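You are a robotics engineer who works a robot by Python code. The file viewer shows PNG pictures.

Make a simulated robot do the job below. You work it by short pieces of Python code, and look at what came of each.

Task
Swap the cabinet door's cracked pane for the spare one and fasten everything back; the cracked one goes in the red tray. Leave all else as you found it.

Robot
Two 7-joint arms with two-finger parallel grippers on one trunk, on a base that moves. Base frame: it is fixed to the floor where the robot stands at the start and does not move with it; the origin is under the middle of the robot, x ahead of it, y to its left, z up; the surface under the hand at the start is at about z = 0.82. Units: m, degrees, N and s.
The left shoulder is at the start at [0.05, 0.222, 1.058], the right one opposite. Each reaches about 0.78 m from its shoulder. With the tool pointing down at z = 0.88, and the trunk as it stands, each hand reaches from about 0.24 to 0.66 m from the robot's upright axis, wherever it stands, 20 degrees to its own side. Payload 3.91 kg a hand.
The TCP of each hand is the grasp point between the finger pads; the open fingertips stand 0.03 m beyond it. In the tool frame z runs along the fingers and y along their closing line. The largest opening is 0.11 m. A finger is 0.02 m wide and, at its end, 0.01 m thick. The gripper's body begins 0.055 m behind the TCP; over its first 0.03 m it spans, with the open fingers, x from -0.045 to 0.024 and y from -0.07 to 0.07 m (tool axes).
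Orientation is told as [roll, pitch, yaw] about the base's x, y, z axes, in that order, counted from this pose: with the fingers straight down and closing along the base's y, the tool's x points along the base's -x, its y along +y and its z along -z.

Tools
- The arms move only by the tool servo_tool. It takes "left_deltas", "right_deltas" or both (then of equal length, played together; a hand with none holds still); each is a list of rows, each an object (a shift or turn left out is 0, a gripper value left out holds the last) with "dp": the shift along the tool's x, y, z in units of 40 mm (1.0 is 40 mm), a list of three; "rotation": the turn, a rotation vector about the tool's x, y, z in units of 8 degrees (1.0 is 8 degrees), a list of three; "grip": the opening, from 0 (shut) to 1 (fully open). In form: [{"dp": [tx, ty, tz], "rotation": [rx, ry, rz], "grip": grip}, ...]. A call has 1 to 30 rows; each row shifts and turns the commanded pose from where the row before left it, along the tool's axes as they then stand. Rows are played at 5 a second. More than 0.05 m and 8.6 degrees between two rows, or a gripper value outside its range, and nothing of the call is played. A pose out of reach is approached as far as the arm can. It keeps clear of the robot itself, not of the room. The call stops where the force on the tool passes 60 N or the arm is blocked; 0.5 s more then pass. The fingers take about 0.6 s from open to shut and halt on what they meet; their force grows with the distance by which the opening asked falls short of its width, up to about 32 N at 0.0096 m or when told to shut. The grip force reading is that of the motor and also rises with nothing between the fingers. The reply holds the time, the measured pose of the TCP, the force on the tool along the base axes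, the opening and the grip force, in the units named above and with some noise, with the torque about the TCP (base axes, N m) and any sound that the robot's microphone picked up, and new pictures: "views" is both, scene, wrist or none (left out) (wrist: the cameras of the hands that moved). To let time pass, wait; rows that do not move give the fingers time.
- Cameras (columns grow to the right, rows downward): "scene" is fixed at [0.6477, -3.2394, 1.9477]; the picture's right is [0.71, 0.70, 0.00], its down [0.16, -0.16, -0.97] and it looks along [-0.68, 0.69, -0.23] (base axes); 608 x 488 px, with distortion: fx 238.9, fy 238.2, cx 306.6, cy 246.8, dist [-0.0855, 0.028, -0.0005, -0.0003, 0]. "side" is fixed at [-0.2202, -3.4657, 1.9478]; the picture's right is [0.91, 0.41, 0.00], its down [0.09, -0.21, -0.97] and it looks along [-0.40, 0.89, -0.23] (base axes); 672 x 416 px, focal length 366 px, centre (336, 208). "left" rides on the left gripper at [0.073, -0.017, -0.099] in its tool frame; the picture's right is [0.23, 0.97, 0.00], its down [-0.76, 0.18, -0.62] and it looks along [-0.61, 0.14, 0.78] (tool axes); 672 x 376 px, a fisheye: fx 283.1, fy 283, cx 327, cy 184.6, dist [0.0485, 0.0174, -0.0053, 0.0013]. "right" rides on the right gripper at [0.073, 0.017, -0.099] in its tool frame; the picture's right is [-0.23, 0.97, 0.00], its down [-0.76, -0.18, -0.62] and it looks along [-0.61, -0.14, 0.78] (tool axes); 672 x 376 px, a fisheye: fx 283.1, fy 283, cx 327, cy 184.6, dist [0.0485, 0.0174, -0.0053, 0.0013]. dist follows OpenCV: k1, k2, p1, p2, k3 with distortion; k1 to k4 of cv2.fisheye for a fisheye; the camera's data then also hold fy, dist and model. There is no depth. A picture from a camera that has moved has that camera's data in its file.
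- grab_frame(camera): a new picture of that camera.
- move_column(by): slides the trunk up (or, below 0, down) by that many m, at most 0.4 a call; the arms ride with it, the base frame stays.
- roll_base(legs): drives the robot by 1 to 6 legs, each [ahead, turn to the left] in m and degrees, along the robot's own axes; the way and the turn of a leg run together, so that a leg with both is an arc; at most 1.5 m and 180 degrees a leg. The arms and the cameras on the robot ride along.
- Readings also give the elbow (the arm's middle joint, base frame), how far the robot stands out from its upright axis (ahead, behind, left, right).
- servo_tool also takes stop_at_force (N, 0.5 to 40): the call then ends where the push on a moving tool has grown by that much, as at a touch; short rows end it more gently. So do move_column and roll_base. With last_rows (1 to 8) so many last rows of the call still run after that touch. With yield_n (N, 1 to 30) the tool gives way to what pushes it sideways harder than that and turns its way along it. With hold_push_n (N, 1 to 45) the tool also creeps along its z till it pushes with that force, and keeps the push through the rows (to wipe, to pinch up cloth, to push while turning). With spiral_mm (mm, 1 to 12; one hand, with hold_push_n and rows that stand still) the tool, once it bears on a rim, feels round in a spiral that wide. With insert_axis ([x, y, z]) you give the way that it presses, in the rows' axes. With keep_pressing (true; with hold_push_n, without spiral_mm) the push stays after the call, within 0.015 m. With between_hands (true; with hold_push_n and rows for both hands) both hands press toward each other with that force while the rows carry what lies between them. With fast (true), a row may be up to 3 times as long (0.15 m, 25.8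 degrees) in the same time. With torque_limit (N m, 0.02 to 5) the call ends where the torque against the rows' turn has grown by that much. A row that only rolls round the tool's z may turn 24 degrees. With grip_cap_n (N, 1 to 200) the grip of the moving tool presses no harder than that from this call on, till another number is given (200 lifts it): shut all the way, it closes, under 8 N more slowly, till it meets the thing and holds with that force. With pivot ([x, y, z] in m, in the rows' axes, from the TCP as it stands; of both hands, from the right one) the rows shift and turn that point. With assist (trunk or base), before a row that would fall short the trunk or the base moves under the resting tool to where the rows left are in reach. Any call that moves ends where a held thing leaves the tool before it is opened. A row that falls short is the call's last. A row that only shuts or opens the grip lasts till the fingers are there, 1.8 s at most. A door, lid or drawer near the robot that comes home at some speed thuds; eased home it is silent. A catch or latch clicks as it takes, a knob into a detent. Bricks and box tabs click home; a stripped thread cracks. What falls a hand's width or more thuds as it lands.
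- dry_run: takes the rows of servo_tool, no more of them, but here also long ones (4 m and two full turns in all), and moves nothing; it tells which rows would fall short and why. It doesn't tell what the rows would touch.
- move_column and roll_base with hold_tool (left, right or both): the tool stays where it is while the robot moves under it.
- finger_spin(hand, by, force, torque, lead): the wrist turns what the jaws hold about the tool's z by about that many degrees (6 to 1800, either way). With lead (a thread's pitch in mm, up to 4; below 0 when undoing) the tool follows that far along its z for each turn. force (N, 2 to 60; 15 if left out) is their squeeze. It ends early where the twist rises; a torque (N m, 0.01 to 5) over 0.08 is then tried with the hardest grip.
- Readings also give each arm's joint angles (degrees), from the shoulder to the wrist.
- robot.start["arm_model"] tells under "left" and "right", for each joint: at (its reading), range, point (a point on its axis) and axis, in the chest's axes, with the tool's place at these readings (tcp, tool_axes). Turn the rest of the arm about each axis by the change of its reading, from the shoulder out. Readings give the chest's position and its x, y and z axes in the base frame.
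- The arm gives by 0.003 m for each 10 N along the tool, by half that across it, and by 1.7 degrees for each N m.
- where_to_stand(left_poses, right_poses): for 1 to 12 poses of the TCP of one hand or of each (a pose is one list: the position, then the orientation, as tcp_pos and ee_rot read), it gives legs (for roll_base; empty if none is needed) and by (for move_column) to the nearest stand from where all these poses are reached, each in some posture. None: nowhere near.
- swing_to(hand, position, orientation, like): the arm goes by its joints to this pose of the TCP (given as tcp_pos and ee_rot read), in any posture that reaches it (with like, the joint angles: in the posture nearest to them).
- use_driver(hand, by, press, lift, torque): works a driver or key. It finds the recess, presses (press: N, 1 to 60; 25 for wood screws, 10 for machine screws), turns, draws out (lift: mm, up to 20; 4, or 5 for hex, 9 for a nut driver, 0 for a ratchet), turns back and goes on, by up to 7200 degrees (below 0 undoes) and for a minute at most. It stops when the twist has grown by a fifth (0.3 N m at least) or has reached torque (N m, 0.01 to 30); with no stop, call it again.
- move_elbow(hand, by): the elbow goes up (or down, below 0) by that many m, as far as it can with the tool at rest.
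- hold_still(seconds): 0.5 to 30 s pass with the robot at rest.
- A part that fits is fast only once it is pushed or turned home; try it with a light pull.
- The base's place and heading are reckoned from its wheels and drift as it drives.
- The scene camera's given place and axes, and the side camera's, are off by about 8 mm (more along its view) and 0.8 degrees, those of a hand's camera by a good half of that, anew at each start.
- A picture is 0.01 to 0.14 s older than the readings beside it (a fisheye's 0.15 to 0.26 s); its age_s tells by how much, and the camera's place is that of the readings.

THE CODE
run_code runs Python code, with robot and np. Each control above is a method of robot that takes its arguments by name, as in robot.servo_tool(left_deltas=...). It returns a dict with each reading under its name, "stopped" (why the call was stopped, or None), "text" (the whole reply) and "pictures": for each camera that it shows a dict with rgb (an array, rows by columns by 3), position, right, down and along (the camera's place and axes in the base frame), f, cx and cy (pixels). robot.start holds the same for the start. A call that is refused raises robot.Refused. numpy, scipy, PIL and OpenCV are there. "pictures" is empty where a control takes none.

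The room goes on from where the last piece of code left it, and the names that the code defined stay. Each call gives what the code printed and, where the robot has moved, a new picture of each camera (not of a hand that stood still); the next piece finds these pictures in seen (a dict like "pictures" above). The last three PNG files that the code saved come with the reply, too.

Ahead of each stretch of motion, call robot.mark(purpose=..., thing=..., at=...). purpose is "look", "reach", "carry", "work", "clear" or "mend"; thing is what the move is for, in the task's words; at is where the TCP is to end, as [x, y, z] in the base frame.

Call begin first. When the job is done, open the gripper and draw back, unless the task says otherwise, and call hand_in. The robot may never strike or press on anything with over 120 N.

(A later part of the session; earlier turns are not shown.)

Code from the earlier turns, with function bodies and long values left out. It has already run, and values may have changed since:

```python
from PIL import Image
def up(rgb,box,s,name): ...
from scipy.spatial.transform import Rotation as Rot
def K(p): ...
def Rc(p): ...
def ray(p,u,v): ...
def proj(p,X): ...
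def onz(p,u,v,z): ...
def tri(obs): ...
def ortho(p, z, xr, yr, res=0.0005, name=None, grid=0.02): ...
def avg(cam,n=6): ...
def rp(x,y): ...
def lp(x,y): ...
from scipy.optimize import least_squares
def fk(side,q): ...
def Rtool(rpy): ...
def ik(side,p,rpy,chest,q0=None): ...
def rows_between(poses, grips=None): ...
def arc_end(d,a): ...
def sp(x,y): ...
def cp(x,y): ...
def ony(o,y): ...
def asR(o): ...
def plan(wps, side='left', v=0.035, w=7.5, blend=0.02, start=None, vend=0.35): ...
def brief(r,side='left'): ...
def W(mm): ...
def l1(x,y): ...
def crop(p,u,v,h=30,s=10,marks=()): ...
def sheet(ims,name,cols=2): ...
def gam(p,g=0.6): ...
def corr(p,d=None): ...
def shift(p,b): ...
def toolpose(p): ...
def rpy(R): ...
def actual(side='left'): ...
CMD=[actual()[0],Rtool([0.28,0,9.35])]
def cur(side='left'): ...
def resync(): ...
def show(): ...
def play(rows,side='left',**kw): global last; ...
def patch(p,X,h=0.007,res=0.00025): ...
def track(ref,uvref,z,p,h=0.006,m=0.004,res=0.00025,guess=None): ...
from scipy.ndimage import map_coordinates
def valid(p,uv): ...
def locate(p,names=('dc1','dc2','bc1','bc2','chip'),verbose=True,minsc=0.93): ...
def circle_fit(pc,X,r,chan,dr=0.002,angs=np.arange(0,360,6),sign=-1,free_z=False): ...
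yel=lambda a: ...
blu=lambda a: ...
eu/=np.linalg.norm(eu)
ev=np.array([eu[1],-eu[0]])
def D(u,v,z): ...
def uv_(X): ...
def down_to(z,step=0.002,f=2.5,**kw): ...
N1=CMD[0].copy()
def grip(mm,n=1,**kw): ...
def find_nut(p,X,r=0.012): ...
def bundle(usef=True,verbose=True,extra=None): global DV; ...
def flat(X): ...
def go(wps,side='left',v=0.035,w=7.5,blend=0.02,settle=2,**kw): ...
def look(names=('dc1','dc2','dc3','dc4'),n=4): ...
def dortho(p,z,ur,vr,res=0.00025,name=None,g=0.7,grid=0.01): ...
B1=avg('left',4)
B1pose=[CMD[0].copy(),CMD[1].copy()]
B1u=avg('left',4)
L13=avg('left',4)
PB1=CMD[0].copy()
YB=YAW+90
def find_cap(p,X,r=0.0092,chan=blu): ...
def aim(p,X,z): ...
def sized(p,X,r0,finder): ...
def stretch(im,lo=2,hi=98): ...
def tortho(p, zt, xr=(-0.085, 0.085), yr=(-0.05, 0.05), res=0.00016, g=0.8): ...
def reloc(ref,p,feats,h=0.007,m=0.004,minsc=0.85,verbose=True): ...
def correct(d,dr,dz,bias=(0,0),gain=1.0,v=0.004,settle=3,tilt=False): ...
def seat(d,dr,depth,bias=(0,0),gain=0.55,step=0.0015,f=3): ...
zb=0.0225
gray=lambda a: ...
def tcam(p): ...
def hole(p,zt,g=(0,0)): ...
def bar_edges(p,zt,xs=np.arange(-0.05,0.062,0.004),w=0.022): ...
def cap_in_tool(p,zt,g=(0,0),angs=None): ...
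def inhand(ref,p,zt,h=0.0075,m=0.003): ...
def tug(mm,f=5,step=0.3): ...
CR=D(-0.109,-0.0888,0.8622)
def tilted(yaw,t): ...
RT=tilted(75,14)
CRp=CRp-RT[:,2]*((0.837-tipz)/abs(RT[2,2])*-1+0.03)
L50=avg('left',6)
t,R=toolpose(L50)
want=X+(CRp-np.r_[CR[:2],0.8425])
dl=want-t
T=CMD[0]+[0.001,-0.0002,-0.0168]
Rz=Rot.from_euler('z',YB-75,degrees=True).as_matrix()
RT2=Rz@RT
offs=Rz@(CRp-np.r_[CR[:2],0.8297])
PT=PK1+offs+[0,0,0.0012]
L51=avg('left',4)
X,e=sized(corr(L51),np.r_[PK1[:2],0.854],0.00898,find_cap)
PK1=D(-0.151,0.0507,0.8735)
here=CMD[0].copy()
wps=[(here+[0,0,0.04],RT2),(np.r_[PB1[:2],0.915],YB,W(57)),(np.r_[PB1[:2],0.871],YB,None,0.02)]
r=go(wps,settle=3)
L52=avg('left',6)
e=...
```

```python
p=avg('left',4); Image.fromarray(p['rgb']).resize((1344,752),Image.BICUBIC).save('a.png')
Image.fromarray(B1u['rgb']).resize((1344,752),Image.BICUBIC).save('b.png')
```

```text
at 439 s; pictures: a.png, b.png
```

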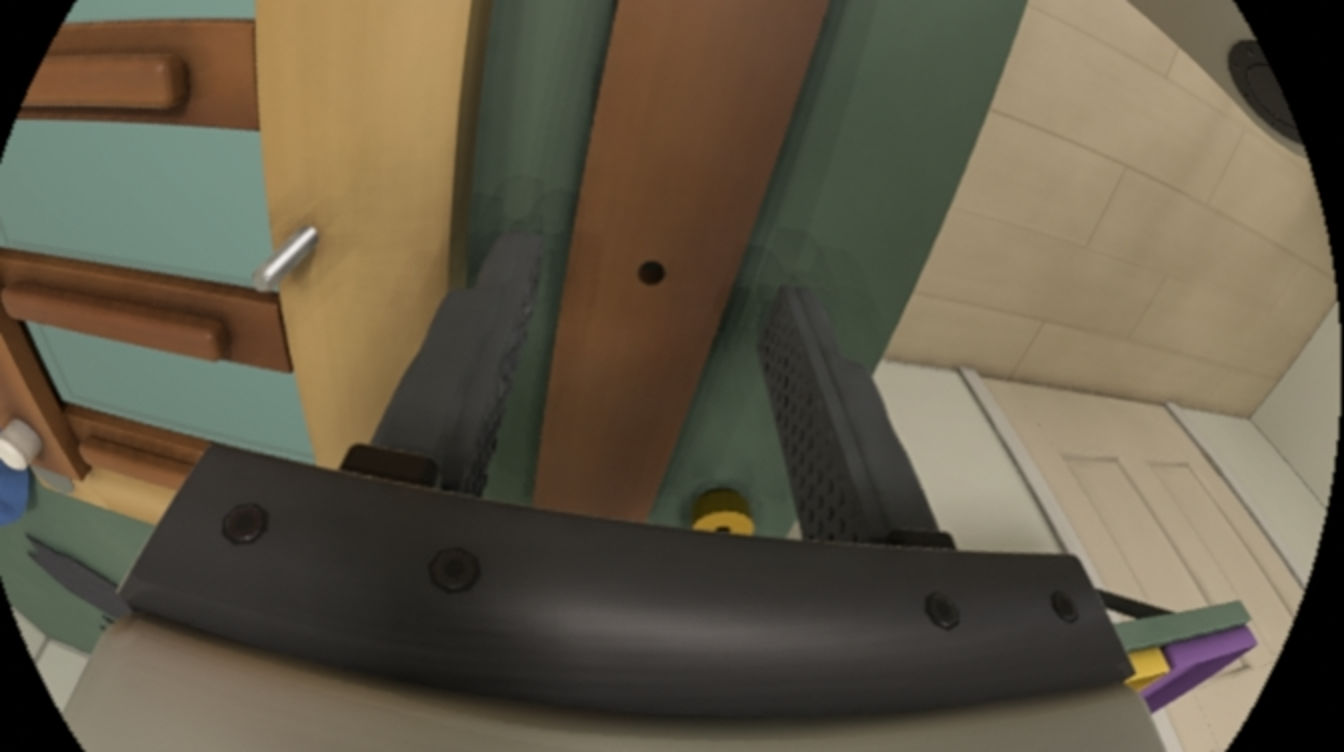

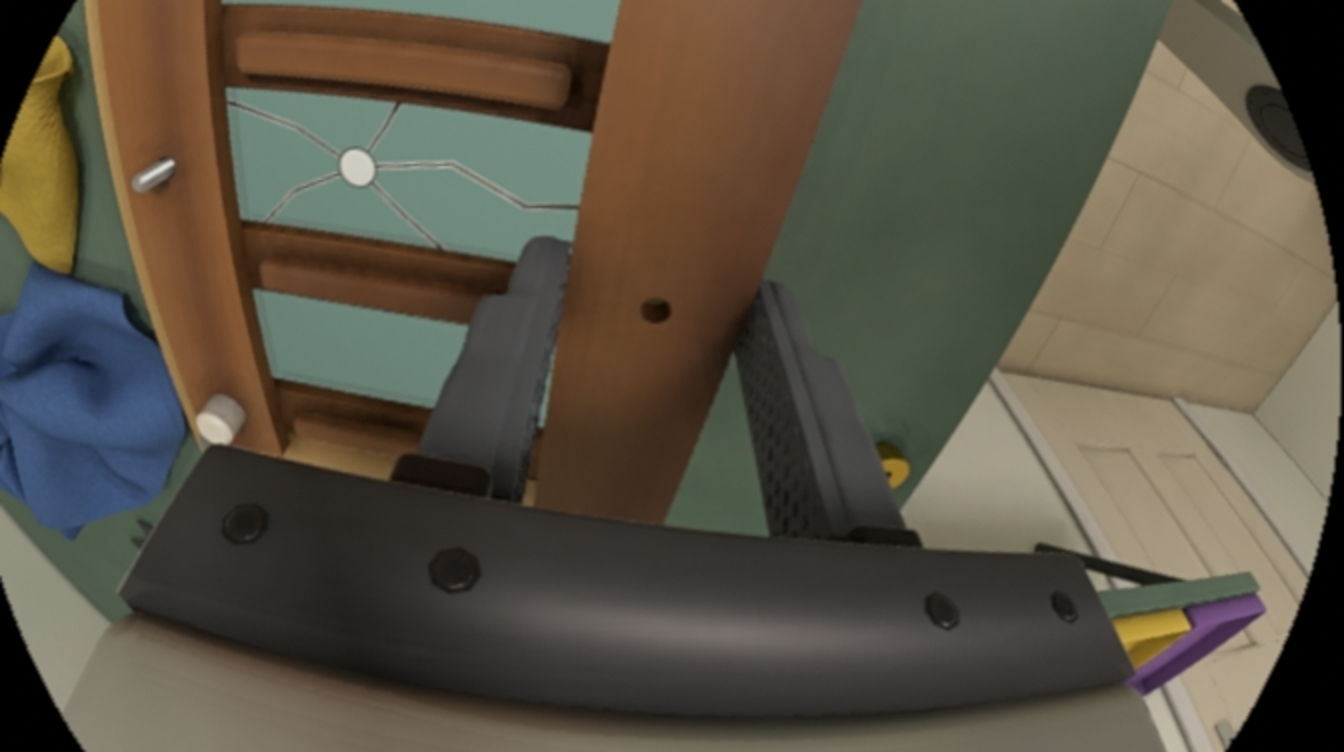

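```python
T=CMD[0]+CMD[1]@np.array([0,-0.0008,0.871-PB1[2]])
robot.mark(purpose='reach',thing='near retaining bar',at=T.tolist())
go([(T,YB,W(53),0.008)],settle=0)
grip(0,1)
p=avg('left',4); B1g=p
print(hole(p,zb), hole(B1,zb), hole(B1u,zb))
Image.fromarray(p['rgb']).resize((1344,752),Image.BICUBIC).save('a.png')
```

```text
t 440.4 stop: None | pos [0.3675, 0.3912, 0.8534] rot [0.1, 0.1, 99.6] F [-0.2, -0.4, 0.7] T [-0.03, 0.0, 0.0] w 0.0533 g 0.1 q [63.0, 131.8, -80.6, 136.6, 94.4, -69.5, 118.3]
   >> left joints allow a turn about the tool's z of: [290.0, -50.0]
   actual [0.3656 0.3901 0.8532] [6.000e-02 5.000e-02 9.956e+01] cmd [0.3657 0.3895 0.8528] [ 0.    0.   99.36]
t 441.3 stop: None | pos [0.3675, 0.3913, 0.8533] rot [0.1, 0.1, 99.6] F [0.0, -0.1, -0.5] T [0.03, 0.0, -0.03] w 0.0433 g 31.9 q [63.0, 131.7, -80.6, 136.6, 94.4, -69.6, 118.2]
   >> left_mean force: [0.1, -0.23, 0.02]
   >> right_mean force: [0.0, -0.16, -0.19]
   >> left joints allow a turn about the tool's z of: [290.0, -50.0]
   actual [0.3655 0.3902 0.8532] [8.000e-02 5.000e-02 9.956e+01] cmd [0.3657 0.3895 0.8528] [ 0.    0.   99.36]
(array([ 0.00051383, -0.00029677,  0.00349183]), np.float64(3.647104155641624e-05)) (array([ 0.0018484 , -0.00054762,  0.00315611]), np.float64(0.0005351778537646429)) (array([-9.95854346e-05, -2.58867554e-04,  3.55080965e-03]), np.float64(4.646990767654541e-05))
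at 441 s; pictures: scene, left, side, a.png
```

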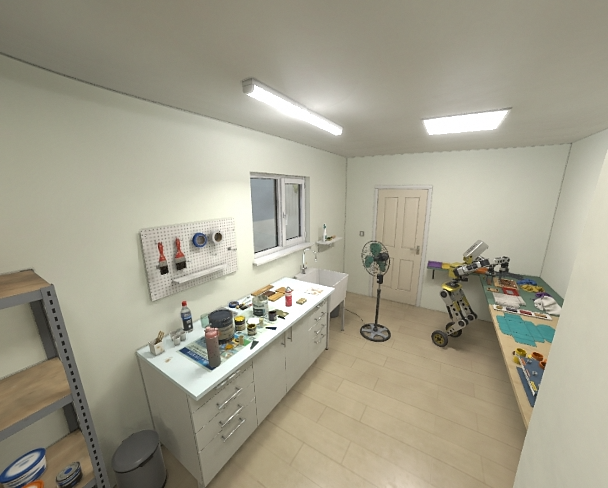

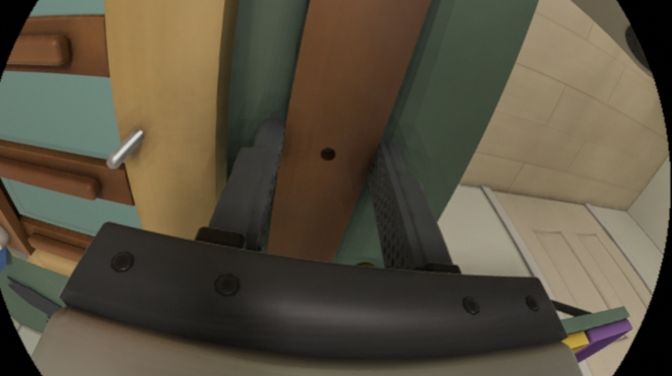

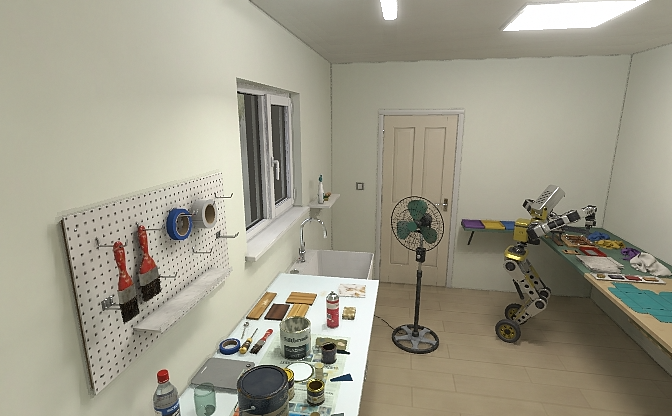

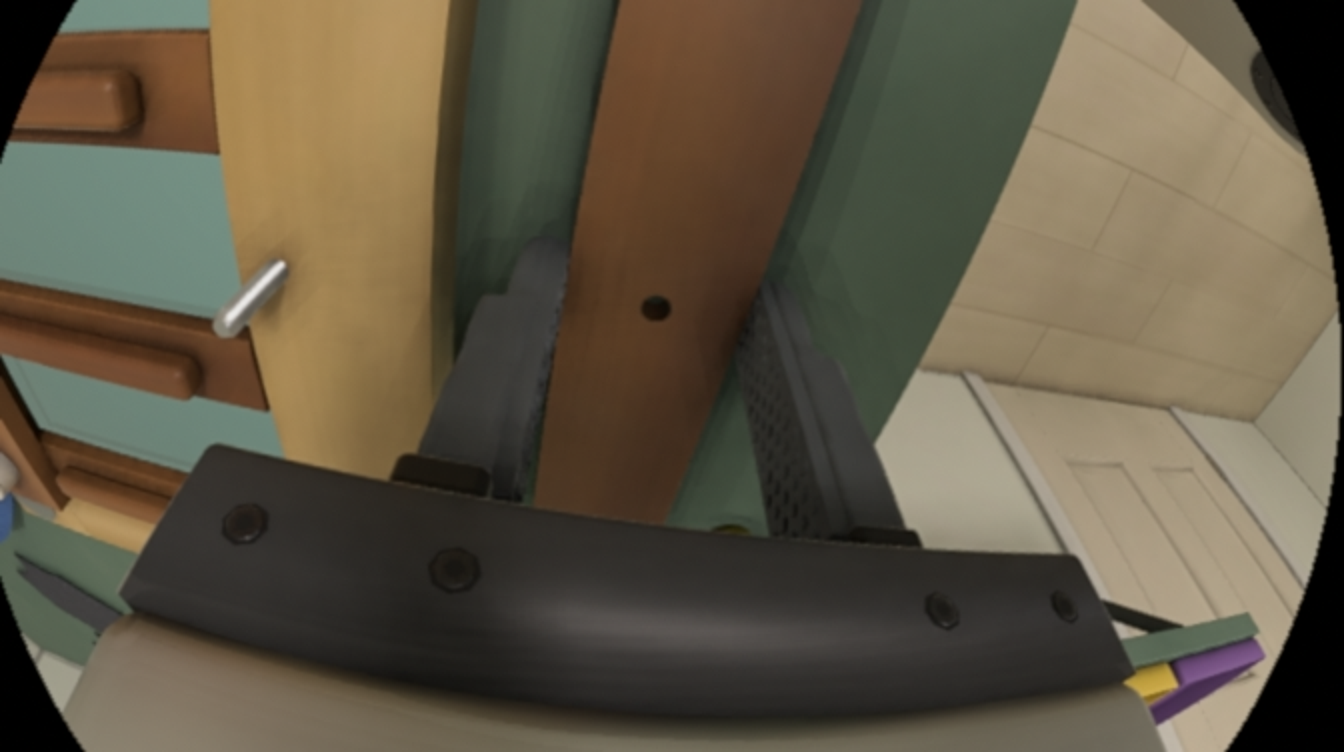

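```python
T=np.r_[B1pose[0][:2]+0.0003*ev,0.9025]
robot.mark(purpose='carry',thing='near retaining bar',at=[float(T[0]),float(T[1]),0.8735])
go([(np.r_[CMD[0][:2],0.915],YB,None,0.02),(np.r_[T[:2],0.915],99.26,None,0.025),(T,99.26,None,0.008)],blend=0.015,settle=3)
p=avg('left',6); B1h=p
print(hole(p,zb),hole(p,0.0233))
FN=[(0,0.1635,0.8503,0.006),(0,0.1635,0.865,0.005),(0.109,0.163,0.863,0.012),(0.1135,0.129,0.85,0.008),(-0.1135,0.129,0.85,0.008),(0.126,0.141,0.8503,0.006),(-0.1135,0.035,0.85,0.008)]
d,dr=reloc(B1u,p,FN); d,dr=reloc(B1,p,FN)
sheet_=np.vstack([np.array(Image.fromarray(q['rgb']).resize((1344,752),Image.BICUBIC)) for q in (p,B1)]); Image.fromarray(sheet_).save('a.png')
```

```text
t 444.0 stop: None | pos [0.4522, 0.4059, 0.9023] rot [0.1, 0.1, 99.6] F [-0.8, 0.0, -1.2] T [0.0, 0.01, 0.0] w 0.0433 g 32.0 q [57.3, 117.3, -61.2, 120.4, 102.1, -82.0, 118.7]
   >> left_mean force: [0.22, 0.08, -0.91]
   >> right_mean force: [0.23, -0.16, -0.21]
   >> left joints allow a turn about the tool's z of: [290.0, -50.0]
   actual [0.4515 0.4047 0.9027] [3.200e-01 6.000e-02 9.953e+01] cmd [0.4521 0.4038 0.9025] [ 0.    0.   99.26]
(array([ 0.00050739, -0.00027811,  0.00350246]), np.float64(4.0494260920456325e-05)) (array([ 1.56167327e-05, -1.52760182e-04,  3.52775527e-03]), np.float64(4.357448324675381e-05))
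   tip minus ref: du 0.40 dv -1.42 dz -8.63 mm, rot [-0.2   0.19 -0.06] res [0.3 0.3 0. ] [((0, 164), 0.99), ((0, 164), 1.0), ((109, 163), 0.78), ((114, 129), 0.97), ((126, 141), 0.32)]
   tip minus ref: du 1.24 dv 0.37 dz 29.91 mm, rot [-0.25  0.3  -0.09] res [1.1 0.4 0.7] [((0, 164), 0.99), ((0, 164), 0.96), ((109, 163), 0.9), ((114, 129), 0.38)]
at 444 s; pictures: scene, left, side, a.png
```

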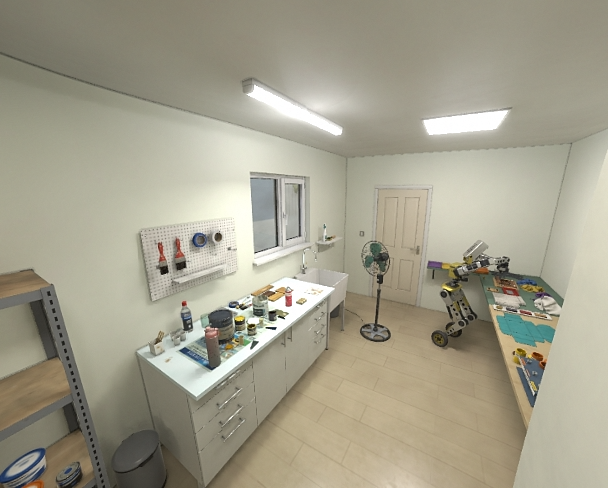

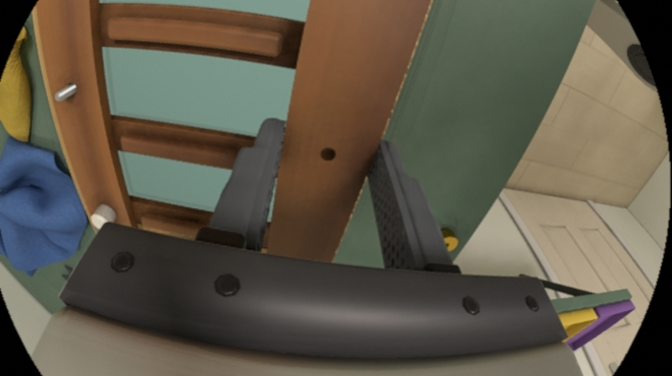

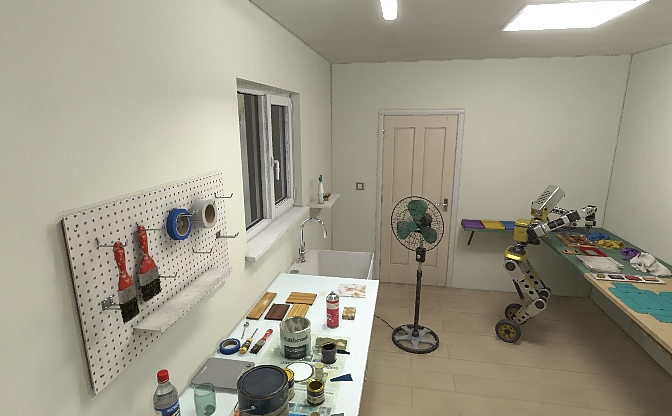

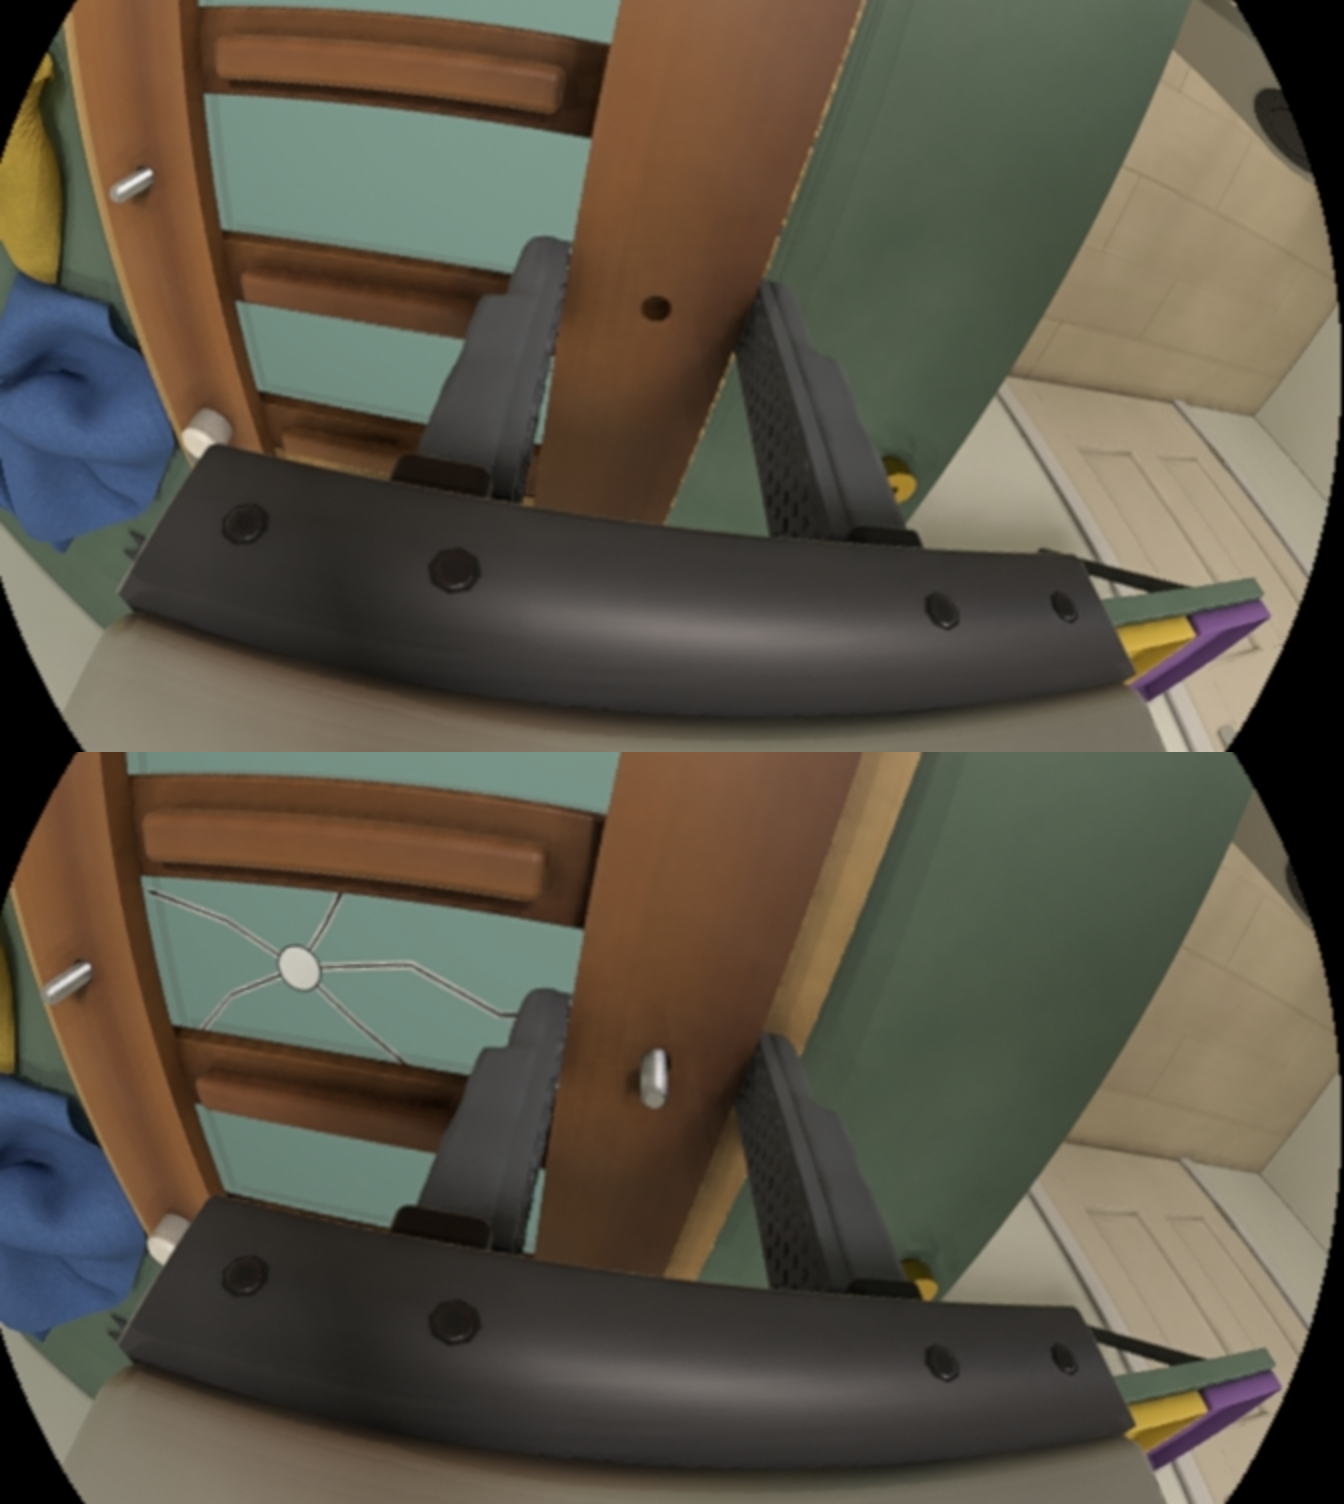

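```python
def edge_line(p,zt,y0,xs,chan,sign,w=0.002):
    c=tcam(p); img=chan(p['rgb'].astype(float)); E=[]
    for x in xs:
        ys=np.linspace(y0-w,y0+w,81); uv=proj(c,np.stack([np.full(81,x),ys,np.full(81,zt)],1))
        vals=map_coordinates(img,[uv[:,1],uv[:,0]],order=3); g=sign*np.gradient(vals); k=g.argmax()
        ww=np.clip(g-0.5*g[k],0,None)*(abs(np.arange(81)-k)<14); E.append((x,(ww*ys).sum()/(ww.sum()+1e-9)))
    E=np.array(E); s=least_squares(lambda a:a[0]+a[1]*E[:,0]-E[:,1],[y0,0],loss='soft_l1',f_scale=0.0001)
    return round(s.x[0]*1e3,2),round(np.degrees(s.x[1]),2),round(np.median(abs(s.fun))*1e3,3)
t1,_=toolpose(B1); th,_=toolpose(B1h); print(t1,th)
a=tortho(B1,t1[2]-0.8413,(-0.16,0.08),(-0.06,0.06),res=0.00025); b=tortho(B1h,th[2]-0.8413,(-0.16,0.08),(-0.06,0.06),res=0.00025)
Image.fromarray(np.hstack([a,b])).save('a.png')
uN=uv_(N1); print(uN)
FN2=[(0,0.1635,0.865,0.005),(0,0.1635,0.858,0.006),(0.1135,0.129,0.85,0.008),(uN[0],uN[1],0.8347,0.012),(0.10,0.24,0.83,0.015),(0.06,0.24,0.83,0.015),(0.14,0.26,0.83,0.015),(0.0,0.225,0.825,0.015),(0.109,0.163,0.857,0.01)]
reloc(B1u,B1h,FN2); reloc(B1,B1h,FN2); reloc(B1,B1u,FN2+[(0.0465,0.129,0.85,0.008),(-0.0465,0.129,0.85,0.008)])
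print(toolpose(B1u)[0],rpy(toolpose(B1u)[1]),rpy(toolpose(B1)[1]),rpy(toolpose(B1h)[1]))
```

```text
[0.45281825 0.40370269 0.87327475] [0.45148336 0.40467063 0.9027177 ]
[ 0.16  -0.138]
   tip minus ref: du 0.26 dv -1.68 dz -8.17 mm, rot [-0.22  0.19 -0.09] res [0.2 0.2 0.2 0.2 0.7 0.3 0.6 1.3] [((0, 164), 1.0), ((0, 164), 1.0), ((114, 129), 0.97), ((100, 240), 1.0), ((60, 240), 0.99), ((140, 260), 1.0), ((0, 225), 0.98), ((109, 163), 0.86)]
   tip minus ref: du 1.16 dv -0.00 dz 30.13 mm, rot [-0.23  0.29 -0.04] res [0.3 1.3 1.3 0.4 0.4 2.2] [((0, 164), 0.96), ((0, 164), 0.99), ((114, 129), 0.38), ((100, 240), 0.99), ((60, 240), 0.98), ((140, 260), 0.99), ((0, 225), 0.72), ((109, 163), 0.86)]
   tip minus ref: du -0.21 dv -0.68 dz 39.32 mm, rot [-0.05  0.08  0.05] res [1.4 0.4 1.6 0.4 0.3 5.4 1.4] [((0, 164), 0.96), ((0, 164), 0.99), ((114, 129), 0.08), ((100, 240), 0.97), ((60, 240), 0.97), ((140, 260), 0.99), ((0, 225), 0.68), ((109, 163), 0.86), ((46, 129), 0.95), ((-46, 129), 0.66)]
[0.45275256 0.40278847 0.91295063] [ 9.000e-02 -1.000e-01  9.958e+01] [-3.000e-02 -1.500e-01  9.959e+01] [3.200e-01 6.000e-02 9.953e+01]
at 444 s; pictures: a.png
```

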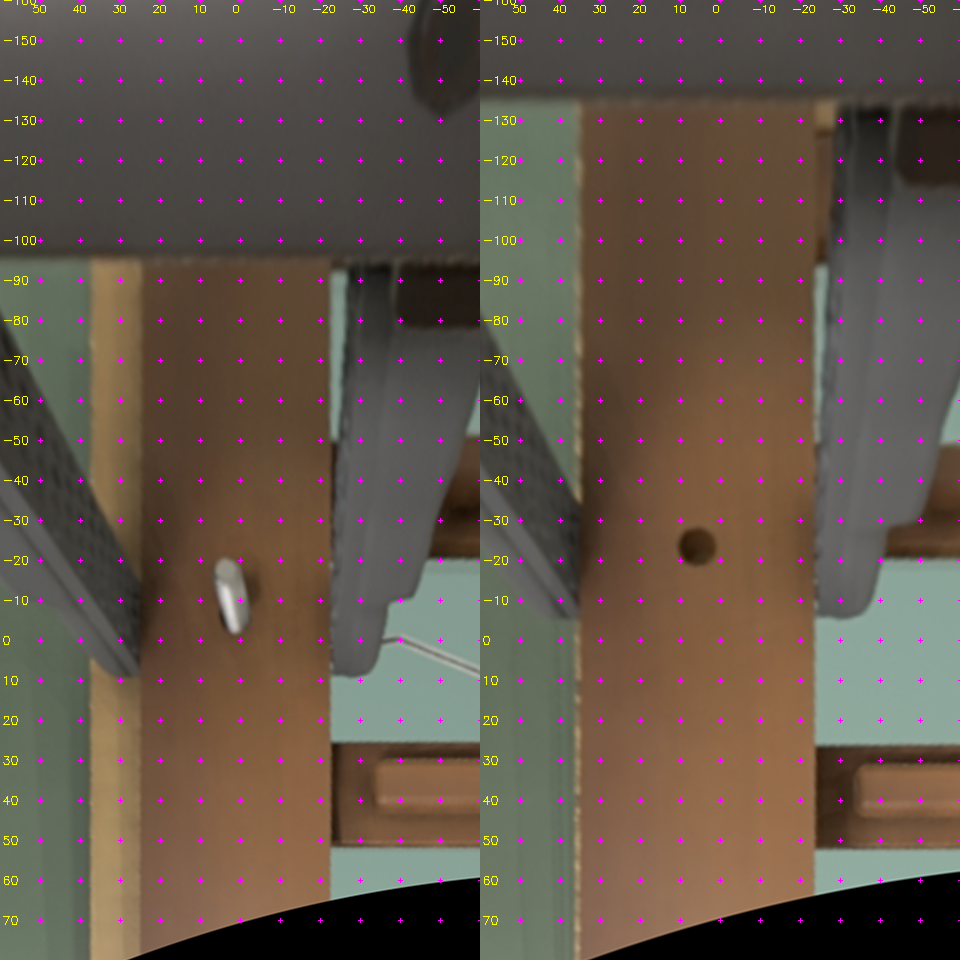

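```python
rg=lambda a:a[...,0]-a[...,1]
xs=np.arange(-0.09,-0.05,0.002).tolist()+np.arange(0.015,0.07,0.002).tolist()
for nm,q,y0 in (('B1',B1,0.0372),('now',B1h,0.0358)):
    t,R=toolpose(q); zt=t[2]-0.8413
    e=edge_line(q,zt,y0,xs,rg,-1,w=0.003)
    # bar edges
    e1=edge_line(q,0.0225 if nm=='B1' else 0.0233,-0.0225,np.r_[np.arange(-0.04,-0.025,.002),np.arange(-0.012,0.0,1),np.arange(0.014,0.028,0.002),np.arange(0.056,0.064,0.002)],rg,1,w=0.003)
    print(nm,'door edge',e,'bar far edge',e1,'tilt part along v (mm)',round(float(R[:2,2]@ev*zt*1e3),2))
def xedge(p,zt,x0,ys,chan,sign,w=0.002):
    c=tcam(p); img=chan(p['rgb'].astype(float)); E=[]
    for y in ys:
        xs=np.linspace(x0-w,x0+w,81); uv=proj(c,np.stack([xs,np.full(81,y),np.full(81,zt)],1))
        vals=map_coordinates(img,[uv[:,1],uv[:,0]],order=3); g=sign*np.gradient(vals); k=g.argmax()
        ww=np.clip(g-0.5*g[k],0,None)*(abs(np.arange(81)-k)<14); E.append((y,(ww*xs).sum()/(ww.sum()+1e-9)))
    E=np.array(E); s=least_squares(lambda a:a[0]+a[1]*(E[:,0]-E[:,0].mean())-E[:,1],[x0,0],loss='soft_l1',f_scale=0.0001)
    return round(s.x[0]*1e3,2),round(np.degrees(s.x[1]),2)
gr=lambda a:a[...,1]
for nm,q in (('B1',B1),('B1u',B1u),('now',B1h)):
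    t,R=toolpose(q); zt=t[2]-0.8413; ys=np.arange(-0.125,-0.06,0.003)
    print(nm,[xedge(q,zt,x0,ys,gr,s) for x0,s in ((0.052,1),(0.026,-1),(-0.0205,1),(-0.049,-1))],'tilt along u',round(float(R[:2,2]@eu*zt*1e3),2))
```

```text
B1 door edge (np.float64(37.44), np.float64(0.09), np.float64(0.063)) bar far edge (np.float64(-22.33), np.float64(0.31), np.float64(0.086)) tilt part along v (mm) 0.01
now door edge (np.float64(36.15), np.float64(0.1), np.float64(0.087)) bar far edge (np.float64(-22.1), np.float64(-0.09), np.float64(0.04)) tilt part along v (mm) -0.34
B1 [(np.float64(51.83), np.float64(0.02)), (np.float64(25.41), np.float64(-0.01)), (np.float64(-20.19), np.float64(-0.11)), (np.float64(-50.83), np.float64(0.03))] tilt along u 0.08
B1u [(np.float64(51.42), np.float64(-0.14)), (np.float64(25.09), np.float64(-0.1)), (np.float64(-21.67), np.float64(-0.07)), (np.float64(-50.49), np.float64(0.06))] tilt along u 0.12
now [(np.float64(52.14), np.float64(0.23)), (np.float64(25.95), np.float64(0.18)), (np.float64(-20.45), np.float64(0.15)), (np.float64(-49.39), np.float64(0.43))] tilt along u -0.07
at 444 s; pictures: none, as the robot has not moved
```

```python
d=np.r_[0.0003*eu-0.00145*ev,0]
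correct(d,np.zeros(3),-0.0025,gain=0.85)
p=avg('left',6); B1h2=p
def barchk(q):
    t,R=toolpose(q); zt=t[2]-0.8413; ys=np.arange(-0.125,-0.06,0.003)
    print(edge_line(q,zt,0.0368,xs,rg,-1,w=0.003),[xedge(q,zt,x0,ys,gr,s) for x0,s in ((0.052,1),(0.026,-1),(-0.0205,1),(-0.0495,-1))],'tilt u,v',round(float(R[:2,2]@eu*zt*1e3),2),round(float(R[:2,2]@ev*zt*1e3),2))
barchk(p); reloc(B1u,p,FN2); reloc(B1h,p,FN2+[(0.0,0.141,0.834,0.008),(0.0465,0.129,0.85,0.008),(-0.0385,0.129,0.85,0.008),(-0.0385,0.035,0.85,0.008)])
```

```text
t 444.9 stop: None | pos [0.4542, 0.4035, 0.8991] rot [0.1, 0.1, 99.6] F [0.6, 0.0, -0.2] T [0.03, 0.0, 0.02] w 0.0433 g 31.9 q [57.1, 117.0, -61.4, 120.2, 101.8, -81.7, 118.9]
   >> left_mean force: [0.16, -0.13, -0.92]
   >> right_mean force: [-0.08, 0.22, 0.06]
   >> left joints allow a turn about the tool's z of: [290.0, -50.0]
   actual [0.453  0.4033 0.9007] [8.000e-02 1.600e-01 9.953e+01] cmd [0.4533 0.4037 0.9   ] [ 0.    0.   99.26]
(np.float64(37.55), np.float64(0.13), np.float64(0.046)) [(np.float64(51.95), np.float64(0.25)), (np.float64(25.71), np.float64(0.21)), (np.float64(-20.63), np.float64(0.24)), (np.float64(-49.75), np.float64(0.3))] tilt u,v -0.16 -0.08
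   tip minus ref: du 0.22 dv -0.43 dz -10.77 mm, rot [-0.29  0.01 -0.11] res [0.2 0.3 1.1 0.5 0.3 0.3 1.8] [((0, 164), 1.0), ((0, 164), 1.0), ((114, 129), 0.92), ((100, 240), 1.0), ((60, 240), 0.99), ((140, 260), 1.0), ((0, 225), 0.98), ((109, 163), 0.79)]
   tip minus ref: du -0.16 dv 1.12 dz -2.52 mm, rot [-0.07 -0.17  0.03] res [0.3 0.3 1.3 0.2 0.2 0.2 0.4 1.3 3.2 0.2 0.1 0.1] [((0, 164), 1.0), ((0, 164), 1.0), ((114, 129), 0.93), ((100, 240), 1.0), ((60, 240), 0.99), ((140, 260), 1.0), ((0, 225), 1.0), ((109, 163), 0.96), ((0, 141), 0.99), ((46, 129), 1.0), ((-38, 129), 0.99), ((-38, 35), 0.99)]
at 445 s; pictures: scene, side
```

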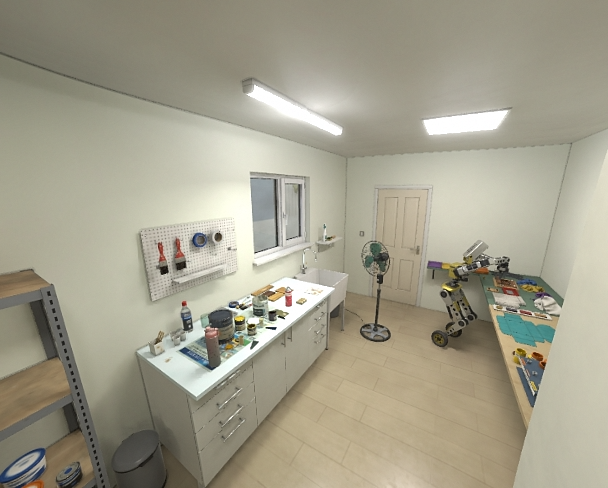

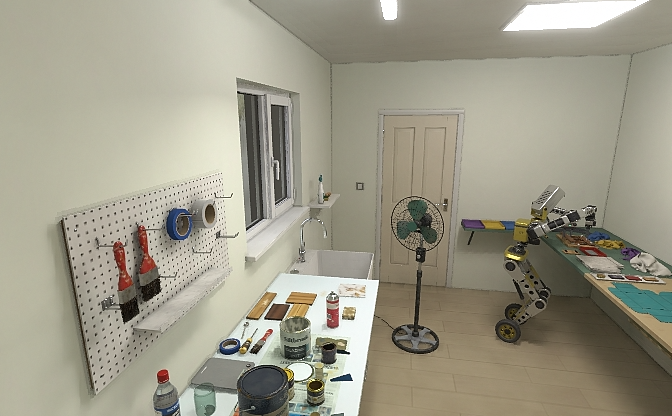

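```python
r=seat(np.zeros(3),np.zeros(3),0.027,step=0.002,f=4)
p=avg('left',6); B1s=p; barchk(p); reloc(B1,p,FN2)
print(toolpose(p)[0])
Image.fromarray(np.vstack([np.array(Image.fromarray(q['rgb']).resize((1344,752),Image.BICUBIC)) for q in (p,B1)])).save('a.png')
```

```text
t 448.3 stop: None | pos [0.4535, 0.4043, 0.8721] rot [0.1, 0.1, 99.6] F [-0.1, -0.6, 3.2] T [0.02, 0.06, 0.01] w 0.0433 g 32.2 q [55.6, 116.3, -65.9, 120.6, 99.1, -76.4, 119.2]
   >> left joints allow a turn about the tool's z of: [290.0, -50.0]
   actual [0.4517 0.4048 0.873 ] [2.000e-02 1.400e-01 9.958e+01] cmd [0.4533 0.4037 0.871 ] [ 0.    0.   99.26]
(np.float64(37.26), np.float64(0.14), np.float64(0.052)) [(np.float64(52.78), np.float64(0.26)), (np.float64(26.5), np.float64(0.22)), (np.float64(-19.08), np.float64(0.13)), (np.float64(-50.18), np.float64(0.43))] tilt u,v -0.08 -0.01
   tip minus ref: du 1.18 dv 0.28 dz -0.12 mm, rot [-0.26 -0.02 -0.01] res [0.1 0.8 0.5 0.5 0.4 0.4 1.6 0.7] [((0, 164), 0.99), ((0, 164), 1.0), ((114, 129), 0.99), ((100, 240), 1.0), ((60, 240), 0.99), ((140, 260), 1.0), ((0, 225), 1.0), ((109, 163), 1.0)]
[0.45165497 0.40479609 0.87302492]
at 448 s; pictures: scene, left, side, a.png
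```

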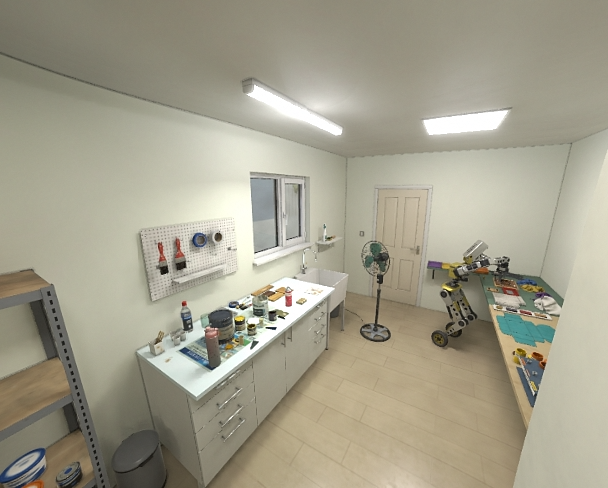

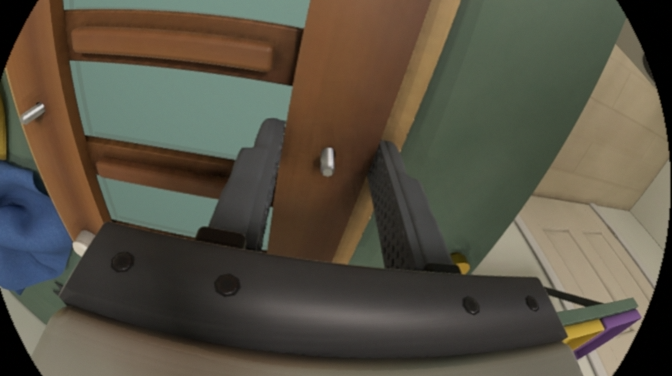

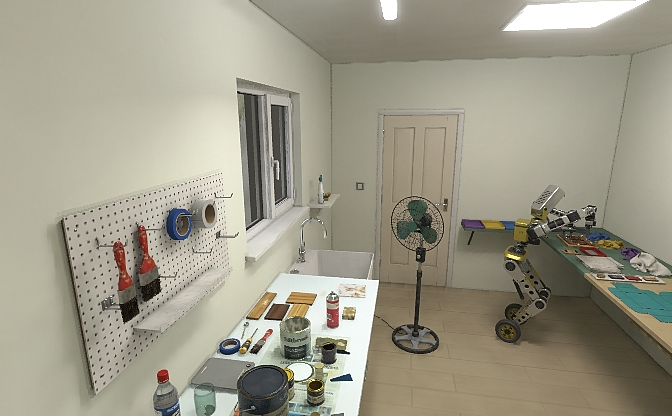

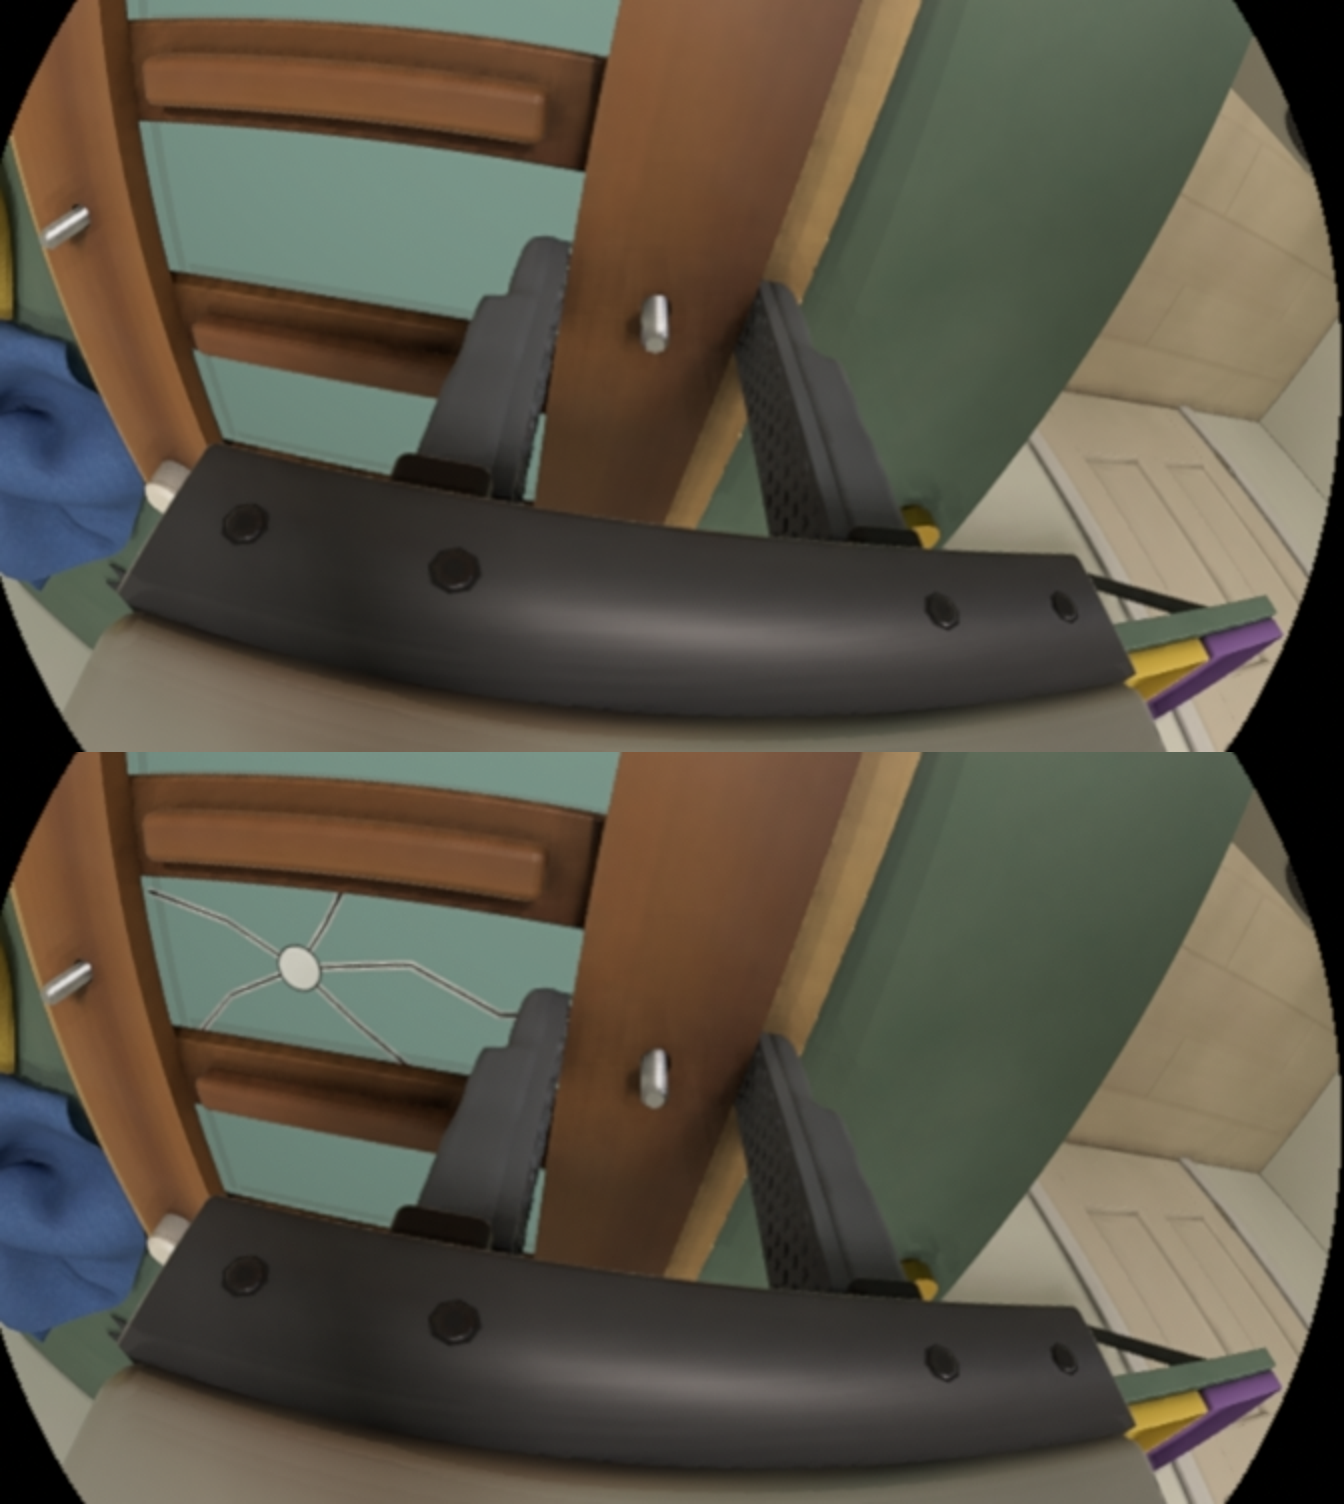

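```python
robot.mark(purpose='clear',thing='near retaining bar',at=[0.4533,0.4037,0.905])
grip(54)
T=np.r_[PK1[:2],0.891]
robot.mark(purpose='reach',thing='snap cap of the near bar (right)',at=[float(T[0]),float(T[1]),0.8738])
go([(np.r_[CMD[0][:2],0.907],YB,W(54),0.02),(np.r_[T[:2],0.907],YB,W(31),0.035),(T,YB,W(31),0.012)],blend=0.014,settle=3)
p=avg('left',6); C1h=p
print(cap_in_tool(p,0.037))
Image.fromarray(p['rgb']).resize((1344,752),Image.BICUBIC).save('a.png')
```

```text
t 448.9 stop: None | pos [0.4547, 0.4046, 0.8712] rot [0.1, 0.1, 99.6] F [0.0, -0.7, 0.4] T [-0.04, 0.0, 0.0] w 0.0535 g 0.1 q [55.5, 116.2, -66.0, 120.7, 99.0, -76.3, 119.2]
   >> left_mean force: [-0.04, 0.45, 1.08]
   >> right_mean force: [0.16, 0.22, -0.16]
   >> left joints allow a turn about the tool's z of: [290.0, -50.0]
   actual [0.4521 0.405  0.8725] [ 0.23  0.14 99.58] cmd [0.4533 0.4037 0.871 ] [ 0.    0.   99.26]
t 451.4 stop: None | pos [0.5285, 0.2632, 0.8911] rot [0.1, 0.0, 99.7] F [0.3, -0.8, -0.9] T [-0.01, -0.01, -0.01] w 0.031 g 0.0 q [54.9, 82.0, -47.2, 120.0, 90.0, -99.2, 148.9]
   >> left_mean force: [0.13, 0.02, 0.29]
   >> right_mean force: [-0.09, -0.14, -0.04]
   >> left joints allow a turn about the tool's z of: [320.0, -20.0]
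   actual [0.5258 0.2625 0.8908] [6.000e-02 5.000e-02 9.954e+01] cmd [0.5264 0.263  0.891 ] [ 0.    0.   99.36]
(array([-0.00088556,  0.00061076,  0.03790442]), np.float64(0.00014579431968070756))
at 451 s; pictures: scene, left, side, a.png
```

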